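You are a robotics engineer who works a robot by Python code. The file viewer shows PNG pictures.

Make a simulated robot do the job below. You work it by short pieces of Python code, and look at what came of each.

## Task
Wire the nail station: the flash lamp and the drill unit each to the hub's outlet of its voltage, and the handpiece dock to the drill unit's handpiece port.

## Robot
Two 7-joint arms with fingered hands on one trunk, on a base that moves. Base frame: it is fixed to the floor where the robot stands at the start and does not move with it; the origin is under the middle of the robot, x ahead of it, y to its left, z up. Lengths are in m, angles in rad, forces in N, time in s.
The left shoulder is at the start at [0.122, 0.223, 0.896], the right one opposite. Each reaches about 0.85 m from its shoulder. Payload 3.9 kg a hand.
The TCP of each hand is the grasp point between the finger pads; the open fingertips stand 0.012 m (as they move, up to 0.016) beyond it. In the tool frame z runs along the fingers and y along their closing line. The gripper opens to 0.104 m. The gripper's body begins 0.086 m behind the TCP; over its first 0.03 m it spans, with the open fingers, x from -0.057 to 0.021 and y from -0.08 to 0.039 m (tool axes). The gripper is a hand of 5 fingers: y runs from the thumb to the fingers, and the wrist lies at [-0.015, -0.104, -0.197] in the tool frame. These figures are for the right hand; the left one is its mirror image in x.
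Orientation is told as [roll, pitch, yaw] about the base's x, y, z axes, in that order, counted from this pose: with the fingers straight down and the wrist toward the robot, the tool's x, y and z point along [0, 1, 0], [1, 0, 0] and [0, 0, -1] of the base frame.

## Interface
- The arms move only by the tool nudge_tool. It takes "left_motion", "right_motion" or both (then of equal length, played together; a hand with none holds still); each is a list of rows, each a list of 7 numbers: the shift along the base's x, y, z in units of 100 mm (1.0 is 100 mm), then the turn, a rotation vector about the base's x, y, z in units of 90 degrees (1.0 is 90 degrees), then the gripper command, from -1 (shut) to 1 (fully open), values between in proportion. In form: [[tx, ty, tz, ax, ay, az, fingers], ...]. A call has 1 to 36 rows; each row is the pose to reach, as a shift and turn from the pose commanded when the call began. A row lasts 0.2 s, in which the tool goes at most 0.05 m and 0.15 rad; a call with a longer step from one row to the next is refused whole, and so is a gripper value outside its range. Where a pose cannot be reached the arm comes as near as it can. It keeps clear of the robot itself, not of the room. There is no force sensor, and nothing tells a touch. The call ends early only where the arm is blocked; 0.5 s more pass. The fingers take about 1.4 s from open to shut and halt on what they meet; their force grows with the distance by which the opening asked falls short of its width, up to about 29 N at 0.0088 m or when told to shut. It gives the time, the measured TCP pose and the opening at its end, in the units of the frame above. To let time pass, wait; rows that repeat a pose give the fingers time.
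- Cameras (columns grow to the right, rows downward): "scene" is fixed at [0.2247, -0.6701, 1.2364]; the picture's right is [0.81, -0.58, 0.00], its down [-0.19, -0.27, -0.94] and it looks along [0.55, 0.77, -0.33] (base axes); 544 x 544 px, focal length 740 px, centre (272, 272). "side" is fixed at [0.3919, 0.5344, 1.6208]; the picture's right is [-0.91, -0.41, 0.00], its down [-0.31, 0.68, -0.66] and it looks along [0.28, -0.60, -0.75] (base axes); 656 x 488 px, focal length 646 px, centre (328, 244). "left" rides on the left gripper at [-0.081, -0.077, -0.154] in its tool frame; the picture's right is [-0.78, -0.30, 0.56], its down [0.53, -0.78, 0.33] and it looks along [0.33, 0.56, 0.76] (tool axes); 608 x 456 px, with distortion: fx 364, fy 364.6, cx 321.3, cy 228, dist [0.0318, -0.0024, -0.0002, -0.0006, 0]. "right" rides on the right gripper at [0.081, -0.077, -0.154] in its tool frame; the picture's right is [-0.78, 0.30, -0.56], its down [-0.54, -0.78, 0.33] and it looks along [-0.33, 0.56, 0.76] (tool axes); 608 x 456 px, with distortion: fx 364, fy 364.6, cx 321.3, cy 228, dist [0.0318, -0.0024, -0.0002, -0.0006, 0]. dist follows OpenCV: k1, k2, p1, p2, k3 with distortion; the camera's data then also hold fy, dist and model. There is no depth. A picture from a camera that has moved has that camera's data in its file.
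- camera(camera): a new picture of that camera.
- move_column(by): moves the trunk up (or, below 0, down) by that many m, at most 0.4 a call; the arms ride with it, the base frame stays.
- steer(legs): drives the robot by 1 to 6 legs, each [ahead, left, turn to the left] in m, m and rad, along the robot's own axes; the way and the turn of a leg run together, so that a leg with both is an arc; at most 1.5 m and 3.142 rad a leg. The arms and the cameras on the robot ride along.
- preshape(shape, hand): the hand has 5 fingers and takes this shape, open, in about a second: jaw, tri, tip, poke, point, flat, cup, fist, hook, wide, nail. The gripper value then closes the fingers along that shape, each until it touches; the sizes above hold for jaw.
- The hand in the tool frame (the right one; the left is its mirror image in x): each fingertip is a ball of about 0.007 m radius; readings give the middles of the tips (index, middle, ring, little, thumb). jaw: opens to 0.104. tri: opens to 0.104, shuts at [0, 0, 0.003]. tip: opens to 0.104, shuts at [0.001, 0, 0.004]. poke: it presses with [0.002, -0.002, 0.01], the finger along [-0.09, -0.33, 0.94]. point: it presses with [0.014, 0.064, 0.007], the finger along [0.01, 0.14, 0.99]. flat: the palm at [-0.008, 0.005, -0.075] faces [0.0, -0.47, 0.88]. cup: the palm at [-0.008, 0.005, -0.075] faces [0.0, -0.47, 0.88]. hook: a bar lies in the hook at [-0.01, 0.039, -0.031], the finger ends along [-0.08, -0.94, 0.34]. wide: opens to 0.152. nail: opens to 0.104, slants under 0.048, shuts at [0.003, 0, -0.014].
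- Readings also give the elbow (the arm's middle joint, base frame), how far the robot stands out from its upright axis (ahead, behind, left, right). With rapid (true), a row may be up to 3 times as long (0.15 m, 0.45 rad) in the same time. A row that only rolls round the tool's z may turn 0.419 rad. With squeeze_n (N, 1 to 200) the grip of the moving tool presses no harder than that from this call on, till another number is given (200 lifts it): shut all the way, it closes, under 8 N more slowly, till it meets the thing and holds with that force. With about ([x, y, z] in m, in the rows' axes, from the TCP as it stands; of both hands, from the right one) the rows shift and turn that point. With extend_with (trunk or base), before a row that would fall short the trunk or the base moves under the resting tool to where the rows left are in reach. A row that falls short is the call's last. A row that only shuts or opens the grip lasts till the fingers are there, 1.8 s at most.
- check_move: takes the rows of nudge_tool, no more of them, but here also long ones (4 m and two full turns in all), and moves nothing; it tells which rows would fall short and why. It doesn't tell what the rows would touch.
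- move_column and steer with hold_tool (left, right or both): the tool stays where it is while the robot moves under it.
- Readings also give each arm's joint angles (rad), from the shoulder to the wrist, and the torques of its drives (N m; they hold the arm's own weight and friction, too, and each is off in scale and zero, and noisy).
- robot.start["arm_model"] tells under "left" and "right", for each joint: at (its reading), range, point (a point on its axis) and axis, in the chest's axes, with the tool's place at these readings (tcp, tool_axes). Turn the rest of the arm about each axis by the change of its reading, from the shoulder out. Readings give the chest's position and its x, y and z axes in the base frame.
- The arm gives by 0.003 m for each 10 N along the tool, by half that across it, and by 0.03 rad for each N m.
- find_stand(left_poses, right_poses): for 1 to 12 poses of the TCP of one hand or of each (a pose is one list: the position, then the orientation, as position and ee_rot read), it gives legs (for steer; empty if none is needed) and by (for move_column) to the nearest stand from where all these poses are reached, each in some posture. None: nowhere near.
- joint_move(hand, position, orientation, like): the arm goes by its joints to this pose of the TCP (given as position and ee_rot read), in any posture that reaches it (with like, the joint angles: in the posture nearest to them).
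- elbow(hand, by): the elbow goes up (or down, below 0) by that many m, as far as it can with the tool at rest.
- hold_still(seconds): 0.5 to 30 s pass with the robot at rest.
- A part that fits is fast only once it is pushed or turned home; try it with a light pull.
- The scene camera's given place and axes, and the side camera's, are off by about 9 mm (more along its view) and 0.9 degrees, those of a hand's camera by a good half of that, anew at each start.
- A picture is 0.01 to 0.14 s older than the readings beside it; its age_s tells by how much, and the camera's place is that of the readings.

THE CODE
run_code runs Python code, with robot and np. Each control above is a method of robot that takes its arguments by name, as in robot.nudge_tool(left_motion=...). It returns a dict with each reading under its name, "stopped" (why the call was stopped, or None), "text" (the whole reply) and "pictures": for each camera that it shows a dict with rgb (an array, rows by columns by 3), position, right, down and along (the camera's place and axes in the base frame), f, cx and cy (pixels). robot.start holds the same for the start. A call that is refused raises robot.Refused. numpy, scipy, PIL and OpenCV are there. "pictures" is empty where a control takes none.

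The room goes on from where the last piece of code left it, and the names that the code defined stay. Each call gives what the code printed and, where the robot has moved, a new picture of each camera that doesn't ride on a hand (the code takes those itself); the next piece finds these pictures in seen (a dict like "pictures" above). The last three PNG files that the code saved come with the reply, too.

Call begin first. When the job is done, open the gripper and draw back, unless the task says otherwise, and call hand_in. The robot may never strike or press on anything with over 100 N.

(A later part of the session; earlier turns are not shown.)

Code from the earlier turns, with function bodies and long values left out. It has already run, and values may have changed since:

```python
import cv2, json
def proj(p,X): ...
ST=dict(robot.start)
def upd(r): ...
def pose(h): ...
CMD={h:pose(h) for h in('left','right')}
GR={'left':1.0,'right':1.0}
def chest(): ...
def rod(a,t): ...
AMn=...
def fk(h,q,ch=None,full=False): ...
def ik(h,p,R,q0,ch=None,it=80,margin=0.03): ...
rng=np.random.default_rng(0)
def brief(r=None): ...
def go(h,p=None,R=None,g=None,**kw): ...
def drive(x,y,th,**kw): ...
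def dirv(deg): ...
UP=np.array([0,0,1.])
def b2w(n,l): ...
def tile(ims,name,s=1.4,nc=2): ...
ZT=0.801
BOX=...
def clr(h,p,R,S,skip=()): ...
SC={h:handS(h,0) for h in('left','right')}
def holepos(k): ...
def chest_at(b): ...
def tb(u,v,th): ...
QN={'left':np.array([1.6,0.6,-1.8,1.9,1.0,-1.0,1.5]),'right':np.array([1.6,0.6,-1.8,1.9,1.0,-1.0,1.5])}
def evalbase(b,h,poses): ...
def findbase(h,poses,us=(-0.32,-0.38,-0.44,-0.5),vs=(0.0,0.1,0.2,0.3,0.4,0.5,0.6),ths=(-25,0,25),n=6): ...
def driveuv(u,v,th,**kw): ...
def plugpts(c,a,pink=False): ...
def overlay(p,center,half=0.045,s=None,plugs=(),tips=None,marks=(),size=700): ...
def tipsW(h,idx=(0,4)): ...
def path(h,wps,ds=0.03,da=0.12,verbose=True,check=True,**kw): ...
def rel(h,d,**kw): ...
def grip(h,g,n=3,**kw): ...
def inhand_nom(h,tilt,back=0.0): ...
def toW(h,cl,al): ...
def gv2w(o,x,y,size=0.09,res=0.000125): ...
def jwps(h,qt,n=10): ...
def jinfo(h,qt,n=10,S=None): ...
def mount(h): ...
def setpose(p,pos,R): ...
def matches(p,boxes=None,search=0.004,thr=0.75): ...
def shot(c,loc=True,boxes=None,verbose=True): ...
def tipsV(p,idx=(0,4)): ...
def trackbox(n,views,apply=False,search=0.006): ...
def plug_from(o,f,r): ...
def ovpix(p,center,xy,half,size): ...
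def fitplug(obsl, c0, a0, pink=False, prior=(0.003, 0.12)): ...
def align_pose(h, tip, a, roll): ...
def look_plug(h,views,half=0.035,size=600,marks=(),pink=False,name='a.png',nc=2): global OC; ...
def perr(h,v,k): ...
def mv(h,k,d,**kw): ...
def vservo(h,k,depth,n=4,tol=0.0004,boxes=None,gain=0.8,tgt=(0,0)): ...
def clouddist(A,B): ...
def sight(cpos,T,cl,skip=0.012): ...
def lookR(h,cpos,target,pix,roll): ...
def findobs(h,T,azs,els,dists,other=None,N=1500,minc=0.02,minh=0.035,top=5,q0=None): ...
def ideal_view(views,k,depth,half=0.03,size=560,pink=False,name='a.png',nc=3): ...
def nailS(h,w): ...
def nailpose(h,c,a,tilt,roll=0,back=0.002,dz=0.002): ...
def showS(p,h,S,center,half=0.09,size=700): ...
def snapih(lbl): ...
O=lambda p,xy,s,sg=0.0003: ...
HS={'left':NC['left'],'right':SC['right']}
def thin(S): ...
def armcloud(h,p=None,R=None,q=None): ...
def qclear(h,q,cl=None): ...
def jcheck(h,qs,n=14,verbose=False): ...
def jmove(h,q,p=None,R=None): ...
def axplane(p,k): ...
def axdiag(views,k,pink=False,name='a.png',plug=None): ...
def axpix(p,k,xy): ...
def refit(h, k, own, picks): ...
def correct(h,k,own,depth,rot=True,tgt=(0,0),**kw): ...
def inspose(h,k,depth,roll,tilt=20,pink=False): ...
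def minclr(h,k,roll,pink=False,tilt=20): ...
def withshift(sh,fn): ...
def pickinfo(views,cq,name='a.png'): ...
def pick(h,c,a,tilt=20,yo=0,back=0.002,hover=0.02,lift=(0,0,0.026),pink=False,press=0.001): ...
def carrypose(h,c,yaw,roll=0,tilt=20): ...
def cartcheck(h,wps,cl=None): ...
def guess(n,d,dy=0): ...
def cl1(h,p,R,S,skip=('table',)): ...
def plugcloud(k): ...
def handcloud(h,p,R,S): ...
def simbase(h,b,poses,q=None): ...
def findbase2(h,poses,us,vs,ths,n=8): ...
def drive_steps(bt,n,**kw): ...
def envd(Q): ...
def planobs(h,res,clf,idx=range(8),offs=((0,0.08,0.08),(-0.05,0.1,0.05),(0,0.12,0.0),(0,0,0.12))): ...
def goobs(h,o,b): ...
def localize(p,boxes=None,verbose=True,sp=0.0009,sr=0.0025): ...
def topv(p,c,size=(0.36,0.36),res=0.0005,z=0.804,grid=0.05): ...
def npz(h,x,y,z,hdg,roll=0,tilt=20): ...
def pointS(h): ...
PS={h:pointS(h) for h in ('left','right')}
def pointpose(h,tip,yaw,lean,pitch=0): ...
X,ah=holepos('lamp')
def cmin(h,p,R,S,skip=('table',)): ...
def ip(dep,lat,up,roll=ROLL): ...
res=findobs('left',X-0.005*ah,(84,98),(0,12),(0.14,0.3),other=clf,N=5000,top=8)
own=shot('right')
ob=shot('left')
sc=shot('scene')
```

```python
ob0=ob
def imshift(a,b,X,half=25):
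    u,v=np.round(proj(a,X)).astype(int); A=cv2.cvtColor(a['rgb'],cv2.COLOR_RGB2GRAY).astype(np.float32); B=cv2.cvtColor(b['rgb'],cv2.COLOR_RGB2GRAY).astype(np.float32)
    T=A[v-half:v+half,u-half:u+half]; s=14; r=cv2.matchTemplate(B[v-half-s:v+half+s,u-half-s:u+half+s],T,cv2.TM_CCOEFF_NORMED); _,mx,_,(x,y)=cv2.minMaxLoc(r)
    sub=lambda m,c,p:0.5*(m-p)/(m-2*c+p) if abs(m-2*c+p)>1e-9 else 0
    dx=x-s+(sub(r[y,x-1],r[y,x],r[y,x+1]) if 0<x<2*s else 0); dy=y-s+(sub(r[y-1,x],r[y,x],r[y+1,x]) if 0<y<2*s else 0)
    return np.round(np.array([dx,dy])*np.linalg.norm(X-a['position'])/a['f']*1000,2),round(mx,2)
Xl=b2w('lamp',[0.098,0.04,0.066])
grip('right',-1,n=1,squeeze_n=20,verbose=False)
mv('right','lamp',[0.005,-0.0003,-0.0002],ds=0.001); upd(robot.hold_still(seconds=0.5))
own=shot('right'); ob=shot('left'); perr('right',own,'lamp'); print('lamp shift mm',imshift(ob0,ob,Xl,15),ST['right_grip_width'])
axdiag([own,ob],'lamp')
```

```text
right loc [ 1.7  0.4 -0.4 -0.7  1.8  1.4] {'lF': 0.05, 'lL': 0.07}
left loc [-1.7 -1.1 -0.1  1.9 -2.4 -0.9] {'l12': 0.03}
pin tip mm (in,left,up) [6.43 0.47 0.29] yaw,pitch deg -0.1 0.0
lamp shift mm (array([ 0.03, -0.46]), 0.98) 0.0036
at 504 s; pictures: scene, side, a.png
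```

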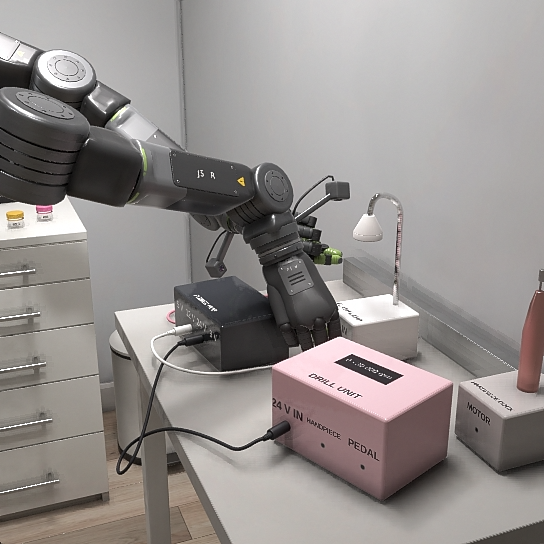

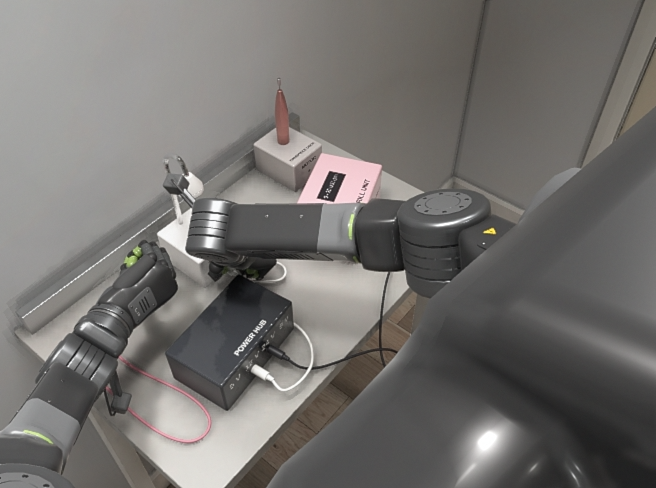

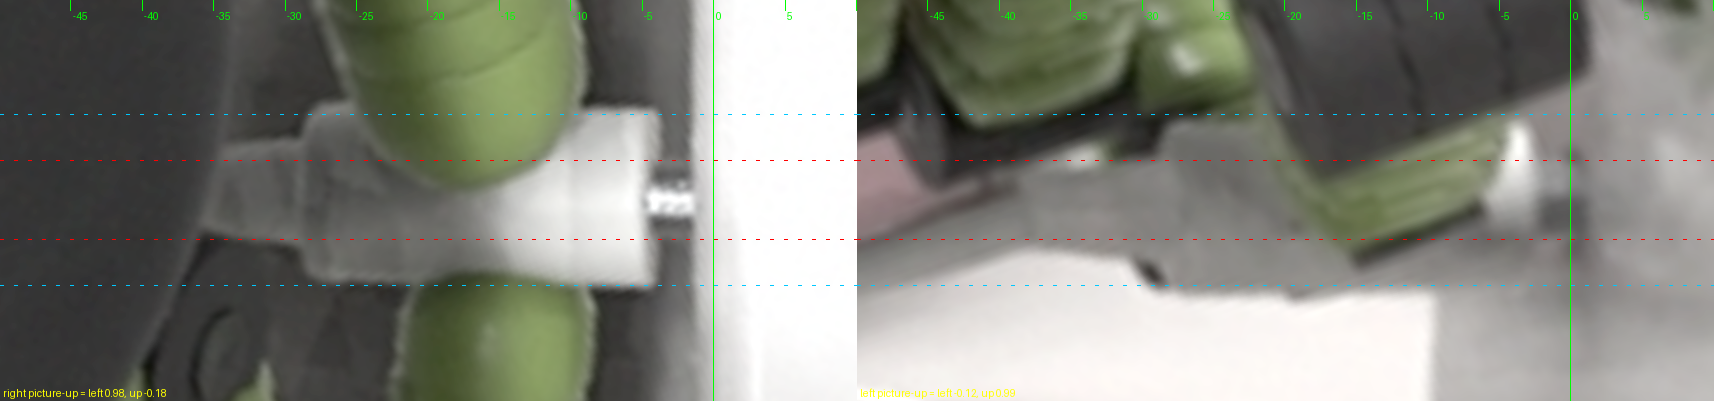

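```python
mv('right','lamp',[0.0035,0,0.0003],ds=0.001); upd(robot.hold_still(seconds=0.5))
own=shot('right'); ob=shot('left'); perr('right',own,'lamp'); print('lamp shift mm',imshift(ob0,ob,Xl,15),ST['right_grip_width'])
axdiag([own,ob],'lamp')
```

```text
right loc [ 4.9  2.7 -0.2 -3.3  4.2 12.3] {'lF': 0.22, 'lL': 0.31}
left no patches
pin tip mm (in,left,up) [7.22 0.68 0.07] yaw,pitch deg -0.9 0.0
lamp shift mm (array([1.27, 2.42]), 0.99) 0.0036
at 506 s; pictures: scene, side, a.png
```

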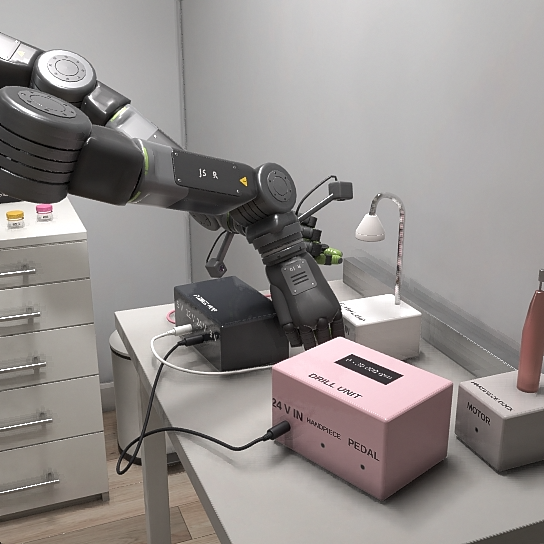

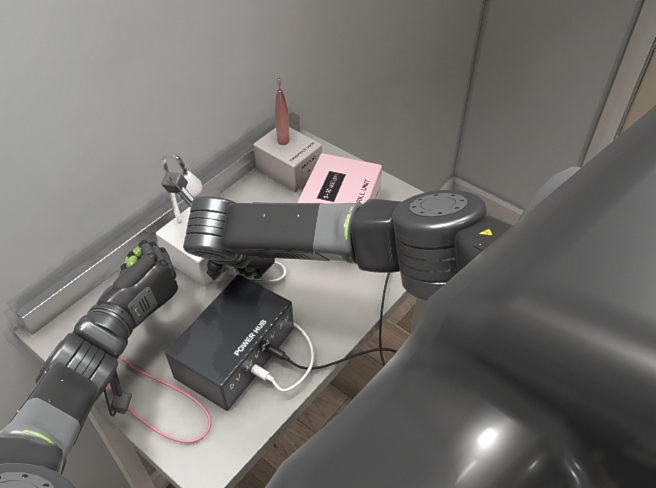

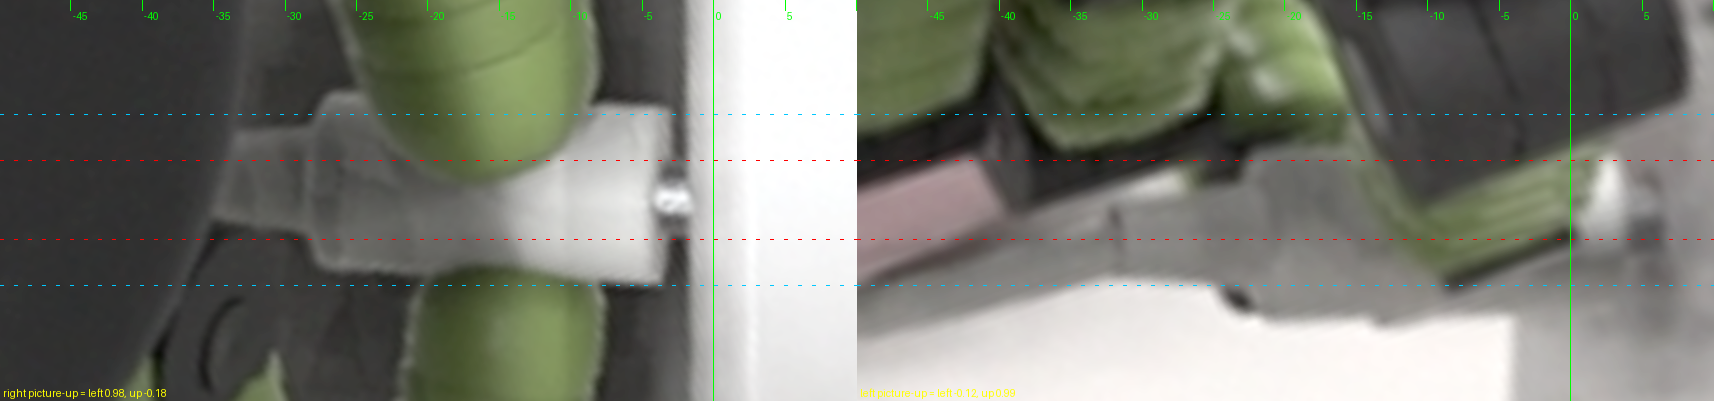

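```python
mv('right','lamp',[-0.001,0,0],ds=0.001)
guess('lamp',0.003*ah)
sd=shot('side'); sc=shot('scene'); trackbox('lamp',[sd,sc],apply=True)
clR=armcloud('right')
def findpress(h,box,loc,cl,azs,els=(35,75),N=3000,top=6):
    T=b2w(box,loc)+0.007*UP; tipl=np.array([-0.0143 if h=='left' else 0.0143,0.0642,-0.0011]); S=PS[h]; far=np.linalg.norm(S[:,:3]-tipl,axis=1)>0.02; St=np.vstack([S[:-60:5],S[-60:]]); fart=np.linalg.norm(St[:,:3]-tipl,axis=1)>0.02
    res=[]; old=HS[h]; HS[h]=S; m=AMn[h]['rng']; cnt=[0]*4
    for i in range(N):
        az=rng.uniform(*azs); el=rng.uniform(*els); z=dirv(az)*np.cos(np.radians(el))-UP*np.sin(np.radians(el))
        y0=UP-z*z[2]; y0/=np.linalg.norm(y0); roll=rng.uniform(-100,100); y=rod(z,np.radians(roll))@y0; R=np.array([np.cross(y,z),y,z]).T; p=T-R@tipl
        c=cmin(h,p,R,St[fart],skip=())
        if c[0]<0.006: cnt[0]+=1; continue
        q,e=ik(h,p,R,QN[h],it=40)
        if e>1e-3: cnt[1]+=1; continue
        A=armcloud(h,p,R,q); dh=clouddist(A,cl)
        if dh<0.02: cnt[2]+=1; continue
        ca=min(float((v-A[1][-13:]).min()) for k,v in envd(A[0][-13:]).items())
        if ca<0.03: cnt[3]+=1; continue
        mg=np.minimum(q-m[:,0],m[:,1]-q).min()
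        res.append(dict(sc=min(c[0],0.015)*30+min(dh,0.04)*15+min(mg,0.3)+el/150,p=p,R=R,q=q,az=az,el=el,roll=roll,c=c,dh=dh,mg=mg))
    HS[h]=old; res.sort(key=lambda r:-r['sc']); print(cnt,len(res))
    for r in res[:top]: print('az %.0f el %.0f roll %.0f'%(r['az'],r['el'],r['roll']),np.round(r['p'],3),np.round(r['q'],2),r['c'],round(r['dh'],3),round(r['mg'],2))
    return res
rp=findpress('left','lamp',[0.055,0.022,BOX['lamp']['top']-ZT],clR,(-130,-50),(20,70))
```

```text
lamp too few patches
[2022, 946, 32, 0] 0
at 506 s; pictures: scene, side
```

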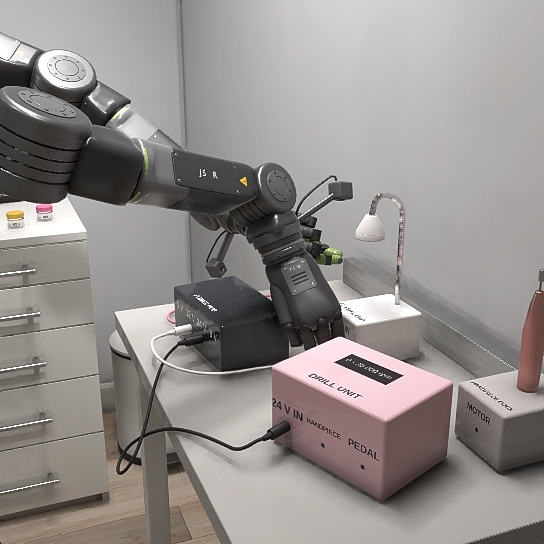

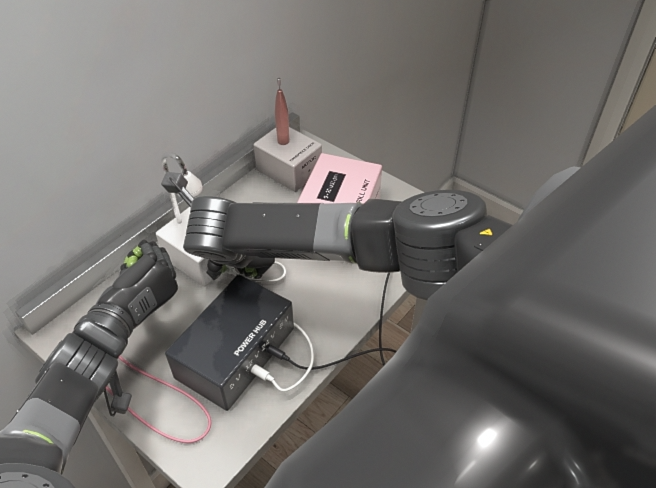

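```python
h='left'; tipl=np.array([-0.0143,0.0642,-0.0011]); S=PS[h]; St=np.vstack([S[:-60:5],S[-60:]]); fart=np.linalg.norm(St[:,:3]-tipl,axis=1)>0.02
def prs(T,az,el,roll):
    z=dirv(az)*np.cos(np.radians(el))-UP*np.sin(np.radians(el)); y0=UP-z*z[2]; y0/=np.linalg.norm(y0); y=rod(z,np.radians(roll))@y0; R=np.array([np.cross(y,z),y,z]).T; return T-R@tipl,R
HS[h]=S
T=b2w('lamp',[0.055,0.028,BOX['lamp']['top']-ZT+0.007]); print(T, chest()[0], fk('left',ST['left_joint angles'],None,True)[2][[1,3,5]])
for az in (-95,-80,-65):
    for el in (35,55,70):
        for roll in (-30,0,30,60):
            p,R=prs(T,az,el,roll); c=cmin(h,p,R,St[fart],skip=()); q,e=ik(h,p,R,ST['left_joint angles']); dh=clouddist(armcloud(h,p,R,q),clR)
            print(az,el,roll,'%.0f %s'%(c[0]*1000,c[1]),'ik %.0f'%(e*1000),'dh %.0f'%(dh*1000),np.round(q[3],2))
HS[h]=SC[h]
```

```text
[0.8858 0.0105 0.875 ] [0.2822 0.4656 1.2526] [[0.4077 0.653  1.2526]
 [0.666  0.4959 1.1248]
 [0.8209 0.2949 0.959 ]]
-95 35 -30 3 hub ik 180 dh 18 0.69
-95 35 0 1 table ik 175 dh 42 0.79
-95 35 30 -19 rail ik 310 dh 49 0.06
-95 35 60 -65 wall ik 272 dh 49 0.06
-95 55 -30 14 lamp ik 61 dh 25 0.06
-95 55 0 14 lamp ik 149 dh 45 0.86
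-95 55 30 -11 wall ik 198 dh 49 0.83
-95 55 60 -70 wall ik 234 dh 49 0.81
-95 70 -30 17 lamp ik 50 dh 5 0.31
-95 70 0 17 lamp ik 86 dh 45 0.42
-95 70 30 -15 wall ik 208 dh 49 0.93
-95 70 60 -77 wall ik 266 dh 49 0.71
-80 35 -30 -23 hub ik 89 dh 4 0.54
-80 35 0 -2 hub ik 131 dh 31 0.59
-80 35 30 9 lamp ik 258 dh 44 0.06
-80 35 60 -4 wall ik 239 dh 45 0.06
-80 55 -30 8 lamp ik 15 dh 9 0.42
-80 55 0 14 lamp ik 117 dh 35 0.65
-80 55 30 14 lamp ik 145 dh 46 0.79
-80 55 60 -18 wall ik 336 dh 47 0.38
-80 70 -30 14 lamp ik 1 dh -23 0.13
-80 70 0 17 lamp ik 70 dh 35 0.36
-80 70 30 17 lamp ik 158 dh 48 0.89
-80 70 60 -34 wall ik 222 dh 49 0.89
-65 35 -30 -60 hub ik 42 dh -9 0.32
-65 35 0 -43 hub ik 71 dh 18 0.44
-65 35 30 8 lamp ik 190 dh 35 0.06
-65 35 60 9 lamp ik 197 dh 39 0.06
-65 55 -30 -3 lamp ik 0 dh -6 0.22
-65 55 0 10 lamp ik 33 dh 22 0.47
-65 55 30 14 lamp ik 90 dh 41 0.7
-65 55 60 15 lamp ik 141 dh 44 0.73
-65 70 -30 4 lamp ik 0 dh -46 0.37
-65 70 0 16 lamp ik 13 dh 7 0.06
-65 70 30 17 lamp ik 94 dh 42 0.06
-65 70 60 15 wall ik 177 dh 47 0.89
at 506 s; pictures: none, as the robot has not moved
```

```python
pR,RR=pose('right'); m=AMn['left']['rng']
cands=[(az,el,roll) for az in (-95,-85,-75) for el in (45,55,65) for roll in (-15,0,15)]
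out=[]
for u in (-0.32,-0.36):
  for v in (0.5,0.56,0.62,0.68):
    for th in (-10,-20,-30):
        b=tb(u,v,th); mgR,m6,qR=simbase('right',b,[(pR+0.01*ah,RR)])
        if mgR<0: continue
        ch=chest_at(b); best=(-9,None)
        for cnd in cands:
            p,R=prs(T,*cnd); q,e=ik('left',p,R,np.array([1.2,0.2,-1.8,0.8,0.0,-0.3,1.0]),ch,it=60)
            if e<1e-3:
                mg=np.minimum(q-m[:,0],m[:,1]-q).min()
                if mg>best[0]: best=(mg,cnd,np.round(q,2))
        out.append((min(mgR,best[0]),round(mgR,2),(u,v,th),best,np.round(qR,2)))
out.sort(key=lambda x:-x[0])
for o in out[:10]: print(o)
```

```text
(np.float64(0.5222302324713217), np.float64(0.52), (-0.32, 0.62, -10), (np.float64(0.5456111694181104), (-75, 65, -15), array([ 1.12,  0.14, -1.7 ,  0.91,  0.34, -0.15,  1.16])), array([ 1.1 ,  0.25, -1.46,  0.95,  0.68, -1.35,  2.45]))
(np.float64(0.4583434988198922), np.float64(0.46), (-0.32, 0.56, -10), (np.float64(0.7250201118791171), (-75, 65, -15), array([ 1.11,  0.32, -1.68,  1.08,  0.29, -0.15,  1.17])), array([ 1.1 ,  0.12, -1.47,  0.9 ,  0.66, -1.4 ,  2.51]))
(np.float64(0.42665266590407686), np.float64(0.43), (-0.32, 0.68, -20), (np.float64(0.6183973573258195), (-75, 65, -15), array([ 1.06,  0.22, -1.56,  0.95,  0.2 , -0.28,  1.25])), array([ 1.14,  0.03, -1.46,  0.59,  0.72, -1.17,  2.19]))
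(np.float64(0.3911228799201286), np.float64(0.47), (-0.36, 0.62, -10), (np.float64(0.3911228799201286), (-75, 65, -15), array([ 1.22, -0.01, -2.01,  0.58,  0.61,  0.08,  1.21])), array([ 1.14,  0.07, -1.44,  0.57,  0.72, -1.22,  2.29]))
(np.float64(0.37367772488171713), np.float64(0.37), (-0.32, 0.5, -10), (np.float64(0.8809122874690569), (-75, 65, -15), array([ 1.11,  0.48, -1.68,  1.19,  0.26, -0.1 ,  1.19])), array([ 1.1 , -0.03, -1.48,  0.79,  0.65, -1.42,  2.55]))
(np.float64(0.33766527777959904), np.float64(0.34), (-0.32, 0.62, -20), (np.float64(0.8061804903230726), (-75, 65, -15), array([ 1.04,  0.4 , -1.55,  1.15,  0.15, -0.29,  1.28])), array([ 1.13, -0.06, -1.48,  0.6 ,  0.69, -1.23,  2.28]))
(np.float64(0.33135469792066496), np.float64(0.33), (-0.36, 0.56, -10), (np.float64(0.6102485919733817), (-75, 65, -15), array([ 1.2 ,  0.21, -1.86,  0.82,  0.48,  0.03,  1.17])), array([ 1.14, -0.07, -1.45,  0.48,  0.7 , -1.25,  2.34]))
(np.float64(0.3184952567470405), np.float64(0.61), (-0.32, 0.68, -10), (np.float64(0.3184952567470405), (-75, 65, -15), array([ 1.15, -0.08, -1.8 ,  0.63,  0.48, -0.09,  1.14])), array([ 1.1 ,  0.35, -1.44,  0.95,  0.7 , -1.29,  2.36]))
(np.float64(0.20901876090587995), np.float64(0.21), (-0.32, 0.56, -20), (np.float64(0.9730398470100625), (-75, 65, -15), array([ 1.01,  0.57, -1.54,  1.29,  0.11, -0.26,  1.3 ])), array([ 1.12, -0.19, -1.49,  0.53,  0.67, -1.26,  2.34]))
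(-9, np.float64(0.53), (-0.36, 0.68, -10), (-9, None), array([ 1.14,  0.16, -1.42,  0.57,  0.74, -1.17,  2.2 ]))
at 506 s; pictures: none, as the robot has not moved
```

```python
go('left',res[0]['p']+np.array([0,0.08,0.08]),ds=0.02)
rel('left',[-0.02,0.05,0.03])
r=upd(robot.preshape(shape='point',hand='left')); CMD['left']=pose('left'); GR['left']=1; HS['left']=PS['left']
print(r['left_fingertips'],qclear('left',np.array(ST['left_joint angles'])))
print(simbase('left',tb(-0.32,0.54,-10),[]))
p0R=pose('right')[0].copy(); own0=shot('right'); perr('right',own0,'lamp')
b0=np.array(ST['robot x, y, heading']); bt=tb(-0.32,0.54,-10); bt[2]=b0[2]
drive(*(b0+(bt-b0)/3),hold_tool='both')
print(pose('right')[0]-p0R, ST['right_grip_width'])
own=shot('right'); perr('right',own,'lamp'); axdiag([own0,own],'lamp')
```

```text
left at [0.8967 0.1724 0.9873] err mm [0.4 0.9 0.8] rot [-0.001 -0.     0.   ] w 0.0062 q [ 1.38  0.39 -1.97  1.22 -1.82 -0.38  1.98]
left at [0.8774 0.2214 1.0156] err mm [ 1.1 -0.1 -0.9] rot [-0.001  0.002 -0.001] w 0.0062 q [ 1.39  0.6  -1.87  1.5  -1.72 -0.28  1.77]
[[-0.014, 0.0634, -0.0014], [0.01, -0.0072, -0.0553], [0.0254, -0.0102, -0.0577], [0.0383, -0.0112, -0.0614], [-0.0191, 0.0319, -0.0269]] (0.049982799868755215, 'other')
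(np.float64(0.4495367532359187), np.float64(0.29312826967172306), array([ 1.5264,  0.9456, -2.1155,  1.7222, -2.0007, -0.4511,  2.0202]))
right loc [ 2.3  1.7 -0.4 -2.8  3.6 13.2] {'lF': 0.23, 'lL': 0.31}
pin tip mm (in,left,up) [7.01 0.95 0.27] yaw,pitch deg -0.8 0.0
base [0.3127, 0.4089, -0.425] stopped None stands [0.639, 0.322, 0.503, 0.347]
[ 0.0012  0.0017 -0.0004] 0.0038
right loc [ 2.9  0.7 -0.  -0.4  1.5 -0.8] {'lF': 0.03, 'lL': 0.02}
pin tip mm (in,left,up) [6.7  1.49 0.53] yaw,pitch deg -0.1 -0.1
at 513 s; pictures: scene, side, a.png
```

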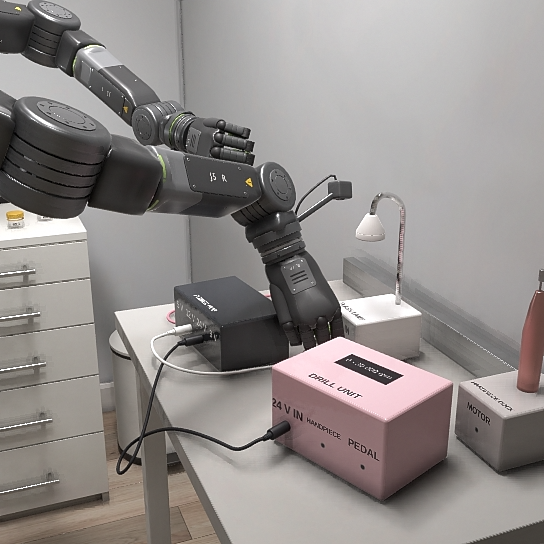

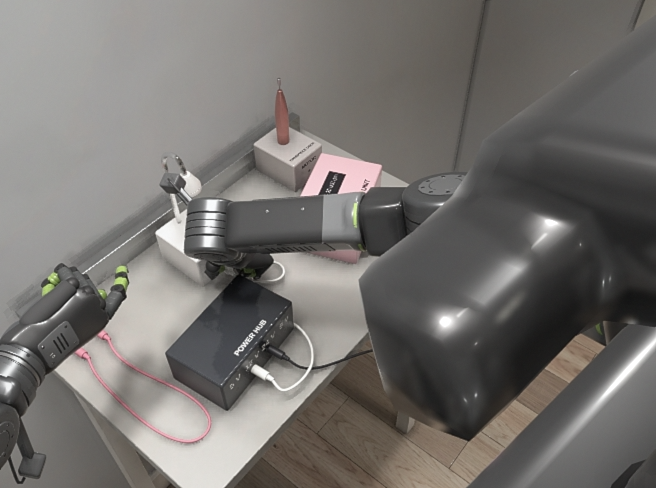

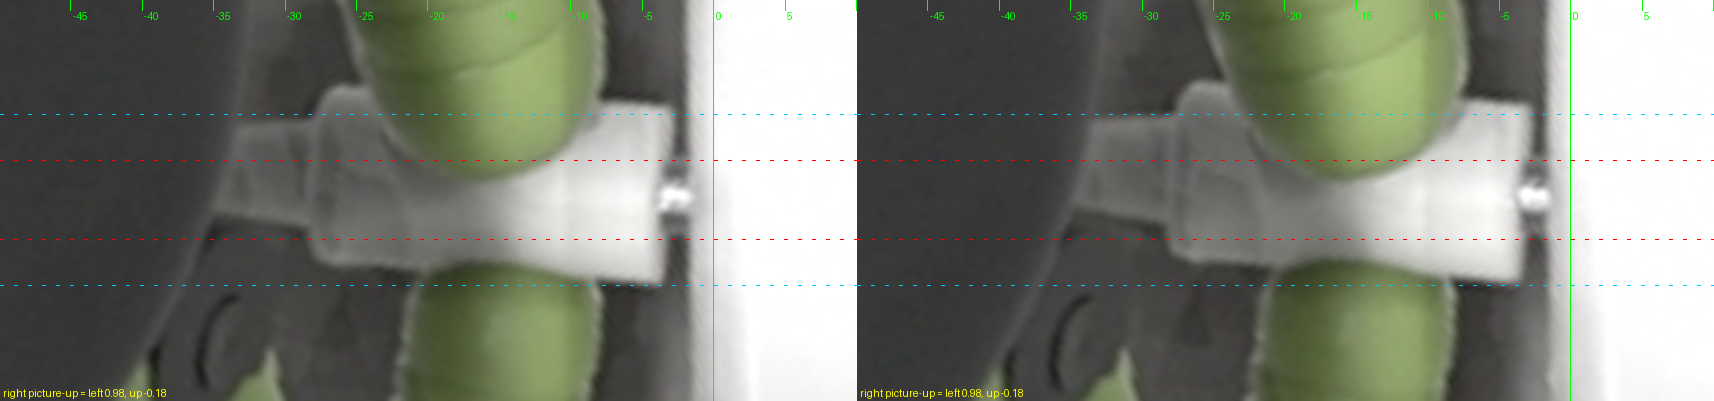

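```python
mv('right','lamp',[0,-0.001,0],ds=0.001)
drive(*(b0+(bt-b0)*2/3),hold_tool='both'); print(pose('right')[0]-p0R)
own=shot('right'); perr('right',own,'lamp')
drive(*bt,hold_tool='both'); print(pose('right')[0]-p0R, ST['right_grip_width'])
own=shot('right'); perr('right',own,'lamp'); axdiag([own],'lamp'); brief()
clR=armcloud('right')
rp=findpress('left','lamp',[0.055,0.024,BOX['lamp']['top']-ZT],clR,(-110,-60),(40,80),N=1500)
```

```text
base [0.3056, 0.3617, -0.423] stopped None stands [0.62, 0.322, 0.533, 0.332]
[0.0008 0.0013 0.0005]
right loc [ 2.8  0.8 -0.6 -0.4  1.4 -1.1] {'lF': 0.05, 'lL': 0.04}
pin tip mm (in,left,up) [6.93 0.85 0.41] yaw,pitch deg 0.0 -0.1
base [0.3128, 0.315, -0.417] stopped None stands [0.597, 0.322, 0.561, 0.317]
[0.001  0.0016 0.0004] 0.0039
right loc [ 3.1  0.4 -0.4  0.5  0.7 -4.4] {'lF': 0.14, 'lL': 0.14}
pin tip mm (in,left,up) [6.92 0.75 0.3 ] yaw,pitch deg 0.1 -0.2
t 517.9 stopped None
  left [0.878  0.2259 1.0154] [ 1.344 -0.073 -2.283] w 0.0957 q [ 1.525  0.963 -2.107  1.747 -2.004 -0.44   2.011]
  right [0.8162 0.0024 0.8191] [ 0.328  0.239 -1.876] w 0.0039 q [ 1.065  0.129 -1.429  0.995  0.611 -1.473  2.557]
[755, 219, 400, 3] 123
az -78 el 77 roll 16 [0.904 0.068 0.861] [ 1.18  0.07 -1.39  0.39  2.16 -0.82 -1.39] (0.017912980924236127, 'lamp') 0.041 0.36
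az -66 el 76 roll 29 [0.906 0.068 0.862] [ 1.18  0.12 -1.42  0.51  2.12 -0.75 -1.36] (0.017859992387930262, 'lamp') 0.04 0.47
az -76 el 79 roll 20 [0.906 0.068 0.863] [ 1.2   0.03 -1.4   0.32  2.16 -0.86 -1.42] (0.018116439182058325, 'lamp') 0.042 0.28
az -71 el 75 roll 25 [0.907 0.067 0.86 ] [ 1.16  0.08 -1.34  0.39  2.15 -0.82 -1.48] (0.01765499789694361, 'lamp') 0.041 0.36
az -89 el 75 roll 2 [0.9   0.068 0.857] [ 1.14  0.1  -1.33  0.42  2.16 -0.8  -1.37] (0.017533446776263256, 'lamp') 0.04 0.39
az -90 el 76 roll -1 [0.898 0.069 0.859] [ 1.16  0.14 -1.4   0.52  2.13 -0.74 -1.23] (0.01776121298641012, 'lamp') 0.036 0.49
at 518 s; pictures: scene, side, a.png
```

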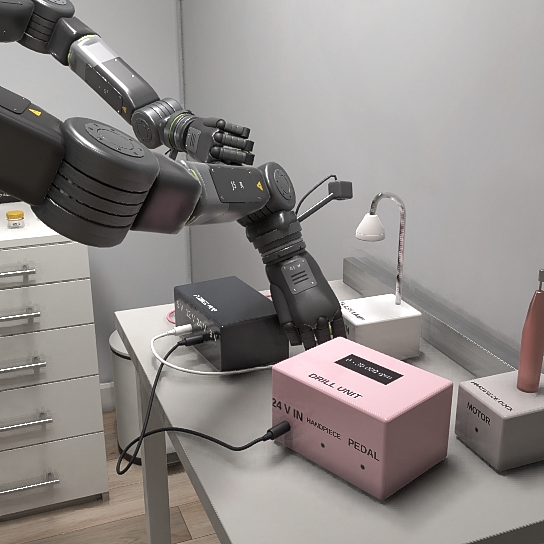

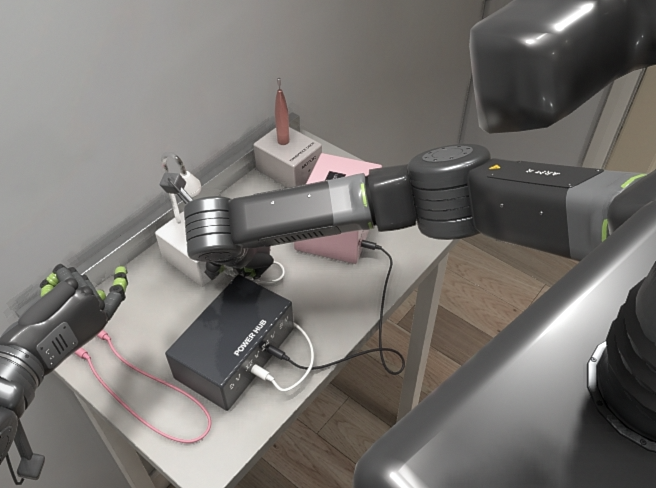

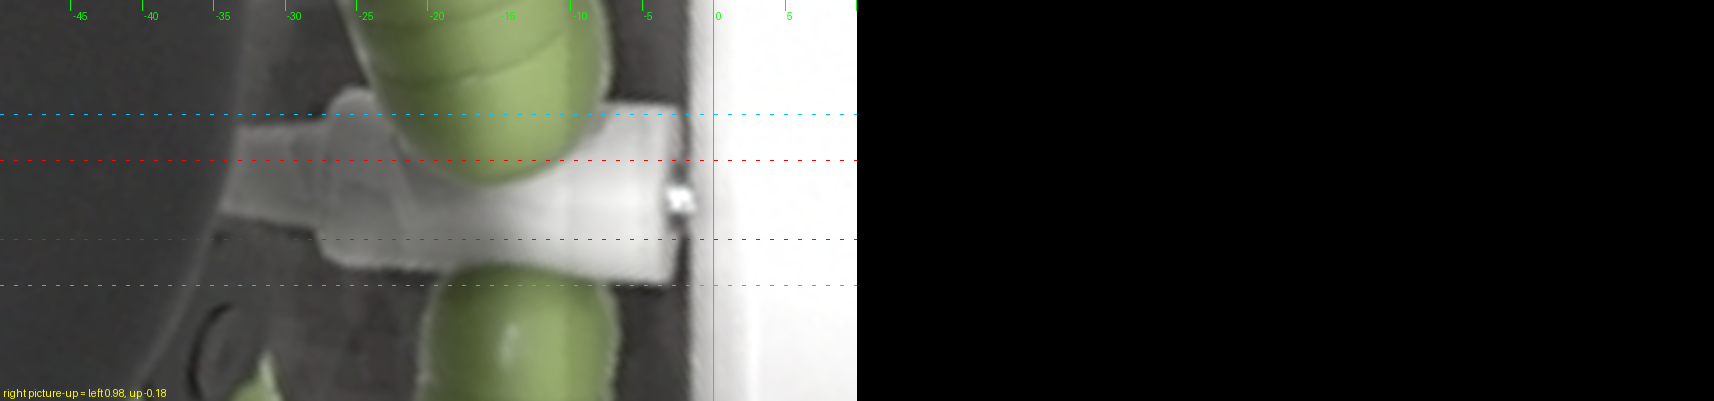

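```python
T=b2w('lamp',[0.055,0.022,BOX['lamp']['top']-ZT+0.007])
pp_,Rp_=prs(T,-86,72,4)
wps=[(pp_+[0.0,0.13,0.08],Rp_,None),(pp_+[0,0.03,0.02],Rp_,None),(pp_+[0,0,0.015],Rp_,None)]
for i in (1,2,3): print(cartcheck('left',wps[:i]))
c=cartcheck('left',wps)
if c[0][0]>0.008 and c[1]<1e-3:
    path('left',wps[:1]); path('left',wps[1:],ds=0.015); upd(robot.hold_still(seconds=0.5))
    own=shot('right'); vl=shot('left'); print(tipsW('left'),tipsV(vl),T)
    tile([own,vl],'b.png',1.5,2)
```

```text
((0.04238342508034271, 'other'), np.float64(0.0632), array([ 1.24,  0.68, -1.51,  1.2 , -0.92,  0.66,  2.01]))
((0.018850711727784162, 'lamp'), np.float64(0.0632), array([ 1.16,  0.31, -1.46,  0.77, -0.89,  0.66,  1.87]))
((0.011706205785232491, 'lamp'), np.float64(0.0632), array([ 1.16,  0.18, -1.44,  0.59, -0.88,  0.69,  1.81]))
at 518 s; pictures: none, as the robot has not moved
```

```python
qh,e=ik('left',wps[0][0],Rp_,[1.24,0.68,-1.51,1.2,-0.92,0.66,2.01]); print(qh,e)
c=jcheck('left',[np.array(ST['left_joint angles']),qh]); print(c)
assert c[0]>0.03 and e<1e-3
jmove('left',qh,wps[0][0],Rp_)
c=cartcheck('left',wps[1:]); print(c); assert c[0][0]>0.008 and c[1]<1e-3
path('left',wps[1:],ds=0.015); upd(robot.hold_still(seconds=0.5))
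own=shot('right'); vl=shot('left'); print(tipsW('left'),tipsV(vl),T)
tile([own,vl],'b.png',1.5,2)
```

```text
[ 1.2359  0.6802 -1.5072  1.2025 -0.9155  0.655   2.0127] 1.3545384039694665e-05
(0.051822594529326665, 'other')
jmove None [ 0.0003  0.0019 -0.0014] [ 1.26  0.7  -1.53  1.23 -0.9   0.64  2.02]
((0.011706406563224834, 'lamp'), np.float64(0.0), array([ 1.17,  0.21, -1.47,  0.63, -0.86,  0.68,  1.83]))
left at [0.9005 0.0662 0.8691] err mm [ 1.7  0.7 -0.4] rot [0.002 0.002 0.004] w 0.0957 q [ 1.18  0.22 -1.48  0.66 -0.86  0.66  1.85]
right loc [ 3.   0.4 -0.4  0.4  0.8 -3.8] {'lF': 0.13, 'lL': 0.12}
left loc [ 2.2 -2.6  0.  -0.2  0.1 -2.8] {'lF': 0.09, 'lL': 0.03, 'kH': 0.33, 'kD': 0.21}
[[0.8845 0.0069 0.8886]
 [0.8804 0.045  0.9046]] [[0.8821 0.0048 0.8887]
 [0.8779 0.0429 0.9046]] [0.8842 0.0047 0.875 ]
at 524 s; pictures: scene, side, b.png
```

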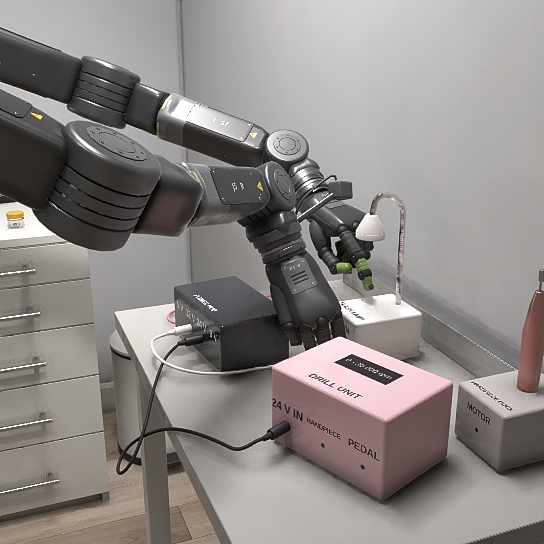

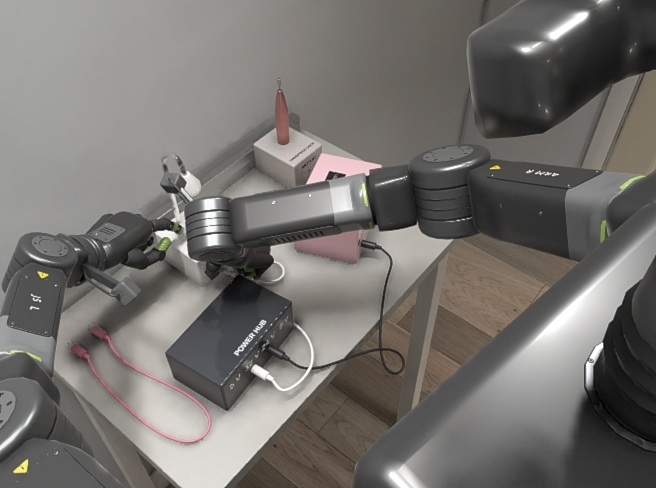

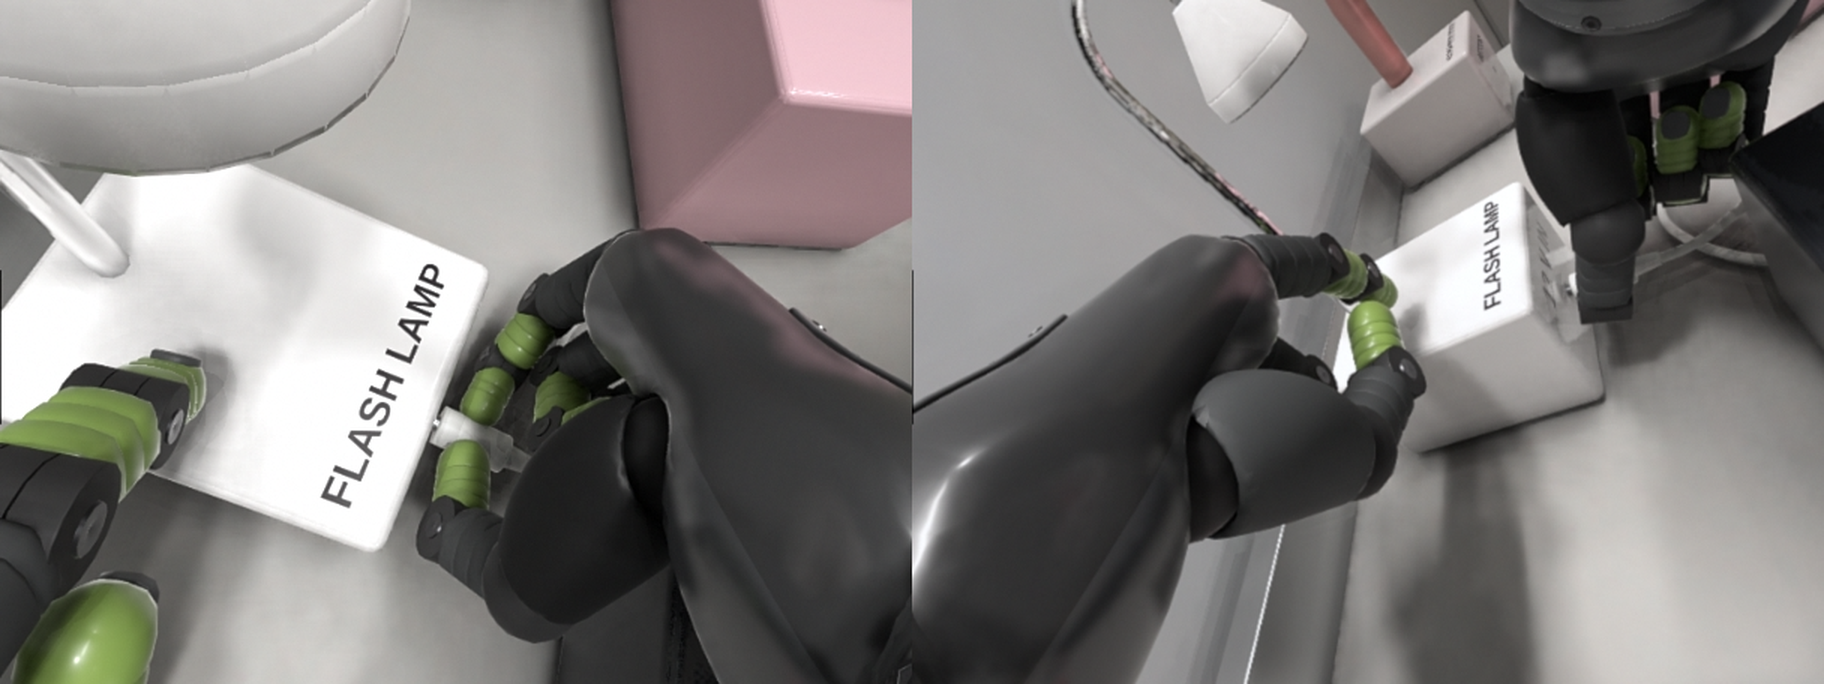

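```python
rel('left',[0,-0.004,-0.010],ds=0.004); tq0=np.array(ST['left_joint torques'])
for dz in (0.004,0.0025,0.0025):
    rel('left',[0,0,-dz],ds=0.0015); upd(robot.hold_still(seconds=0.5)); print(tipsW('left')[0],ST['left_fingertips'][0],np.round(np.array(ST['left_joint torques'])-tq0,2))
own=shot('right'); ob0=shot('left'); perr('right',own,'lamp')
axdiag([own,ob0],'lamp')
```

```text
left at [0.8982 0.0619 0.8596] err mm [-0.6  0.4  0.1] rot [0.002 0.002 0.002] w 0.0957 q [ 1.14  0.16 -1.43  0.56 -0.87  0.7   1.78]
left at [0.8987 0.0625 0.8559] err mm [-0.1  1.   0.4] rot [0.002 0.002 0.004] w 0.0957 q [ 1.14  0.15 -1.42  0.53 -0.86  0.7   1.76]
[0.8845 0.0026 0.8747] [-0.0143, 0.0628, 0.0001] [-0.12  0.27 -0.02 -0.41  0.06  0.14 -0.03]
left at [0.8987 0.0619 0.8535] err mm [-0.1  0.4  0.5] rot [-0.003  0.003  0.004] w 0.0 q [ 1.13  0.14 -1.41  0.52 -0.86  0.71  1.75]
[0.8845 0.0022 0.8728] [-0.0143, 0.0628, 0.0001] [-1.24 -0.29 -0.45 -0.53 -0.1   0.2  -0.08]
left at [0.8992 0.0612 0.8534] err mm [ 0.4 -0.3  2.9] rot [-0.006  0.002  0.003] w 0.0 q [ 1.13  0.14 -1.4   0.5  -0.85  0.71  1.73]
[0.8847 0.0012 0.8709] [-0.013, 0.0641, -0.0009] [-2.29  0.09 -1.19 -0.8  -0.46  0.08 -0.07]
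right loc [ 3.1  0.4 -0.4  0.4  0.9 -3.2] {'lF': 0.12, 'lL': 0.11}
left loc [ 1.6 -3.9  0.2 -2.6 -0.8 -3.2] {'lF': 0.08, 'lL': 0.06, 'kH': 0.08}
pin tip mm (in,left,up) [6.73 0.34 0.35] yaw,pitch deg 0.2 -0.1
at 529 s; pictures: scene, side, a.png
```

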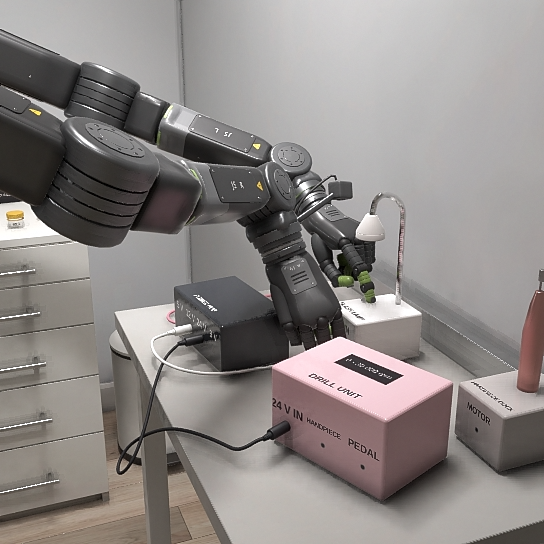

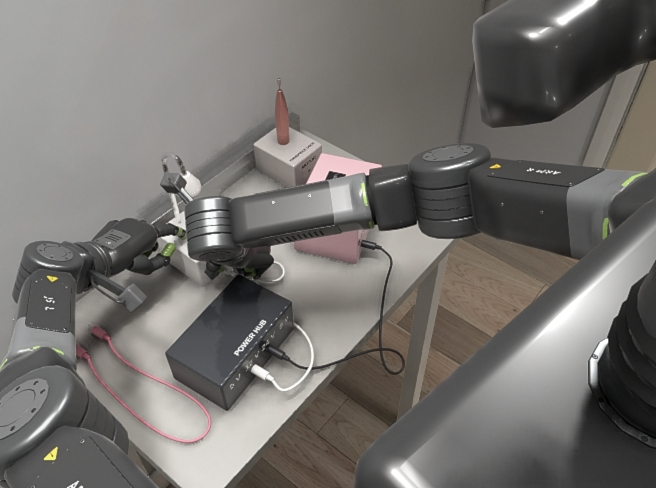

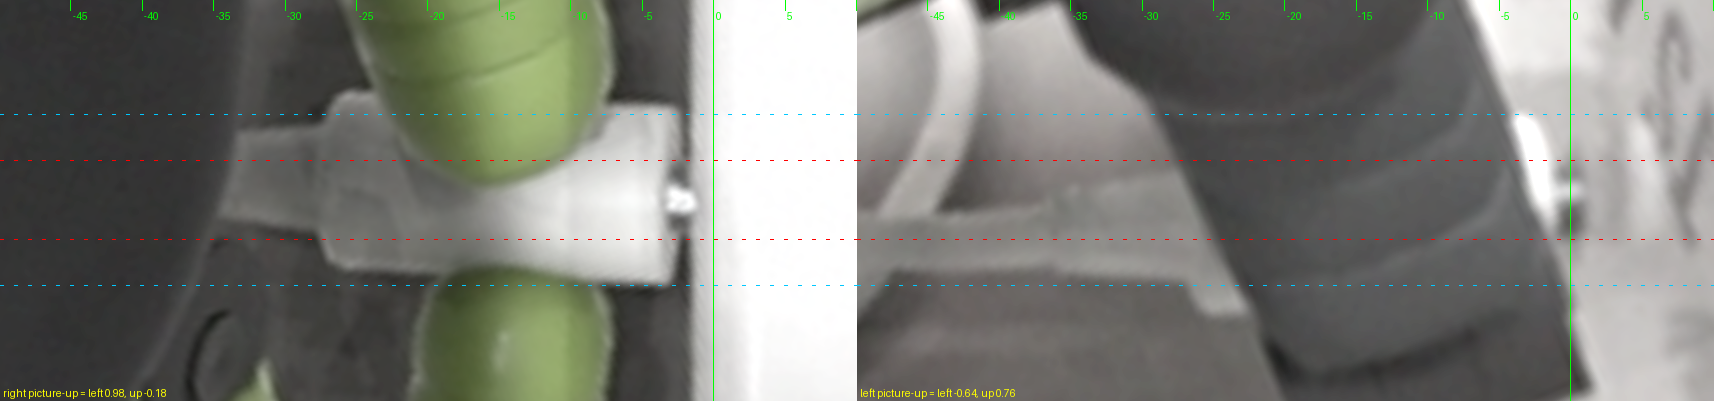

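```python
rel('left',[0,0,-0.003],ds=0.0015); upd(robot.hold_still(seconds=0.5)); print(tipsW('left')[0],ST['left_fingertips'][0],np.round(np.array(ST['left_joint torques'])-tq0,2))
ob0=shot('left'); Xl=b2w('lamp',[0.012,0.02,0.067])
mv('right','lamp',[0.004,-0.0005,0],ds=0.001); upd(robot.hold_still(seconds=0.5))
own=shot('right'); ob=shot('left'); perr('right',own,'lamp'); print('lamp shift mm',imshift(ob0,ob,Xl,15),ST['right_grip_width'])
axdiag([own,ob],'lamp')
```

```text
left at [0.8991 0.0622 0.8499] err mm [0.3 0.7 2.4] rot [-0.01   0.003  0.003] w 0.0 q [ 1.12  0.13 -1.4   0.49 -0.85  0.72  1.72]
[0.8867 0.0003 0.8705] [-0.0135, 0.0646, 0.0008] [-4.35 -0.44 -2.04 -1.4  -0.94  0.16 -0.2 ]
left loc [ 2.3 -2.9 -0.  -1.  -0.  -2.6] {'lF': 0.07, 'lL': 0.05, 'kH': 0.4, 'kD': 0.22}
right loc [ 4.  -0.3  0.2  0.9  1.2 -2.5] {'lF': 0.1, 'lL': 0.09}
left loc [ 2.1 -2.6  0.  -1.1 -0.  -2.4] {'lF': 0.04, 'lL': 0.05, 'kH': 0.43, 'kD': 0.23}
pin tip mm (in,left,up) [8.75 0.31 0.21] yaw,pitch deg 0.3 -0.1
lamp shift mm (array([-0.12,  0.92]), 0.96) 0.0038
at 532 s; pictures: scene, side, a.png
```

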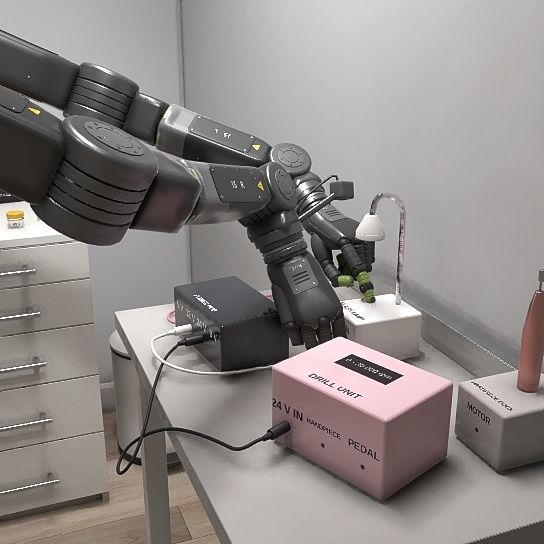

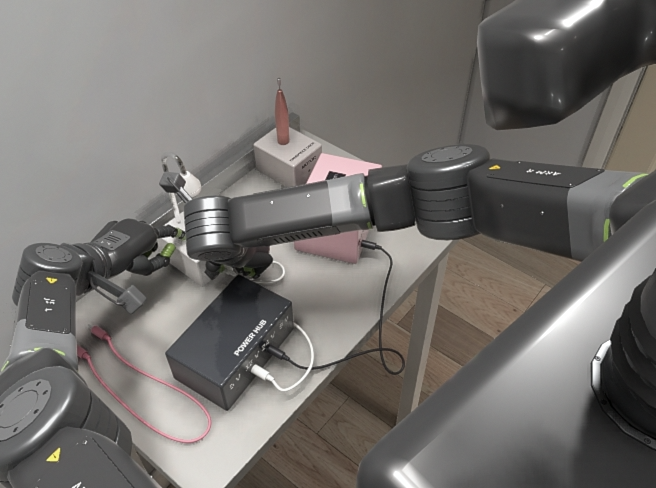

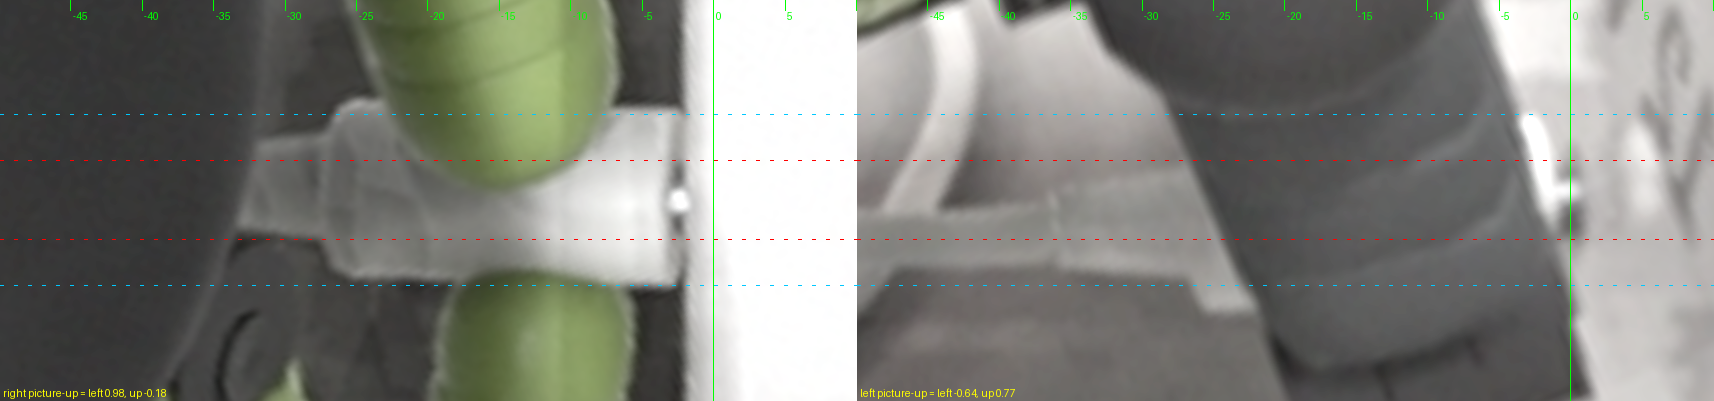

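```python
tqR=np.array(ST['right_joint torques'])
mv('right','lamp',[0.003,0,0],ds=0.001); upd(robot.hold_still(seconds=0.5))
own=shot('right'); ob=shot('left'); perr('right',own,'lamp'); print('lamp shift mm',imshift(ob0,ob,Xl,15),ST['right_grip_width'],np.round(ST['right_joint torques']-tqR,2),ST['right_fingertips'])
axdiag([own,ob],'lamp')
```

```text
right loc [ 3.9 -0.2  1.   0.7  1.1 -3.1] {'lF': 0.12, 'lL': 0.11}
left loc [ 2.  -2.6 -0.3 -1.6  0.1 -1.9] {'lF': 0.08, 'lL': 0.05, 'kH': 0.37, 'kD': 0.2, 'l12': 0.08}
pin tip mm (in,left,up) [10.32  0.33  0.39] yaw,pitch deg 0.3 -0.2
lamp shift mm (array([-0.1 ,  0.99]), 0.98) 0.0038 [ 2.09  0.01  0.57 -0.36 -0.64  0.54  0.1 ] [[0.0039, 0.0072, -0.0128], [-0.0084, -0.0024, -0.0591], [-0.0251, -0.0046, -0.066], [-0.0365, -0.005, -0.0707], [0.0021, -0.0133, -0.0146]]
at 534 s; pictures: scene, side, a.png
```

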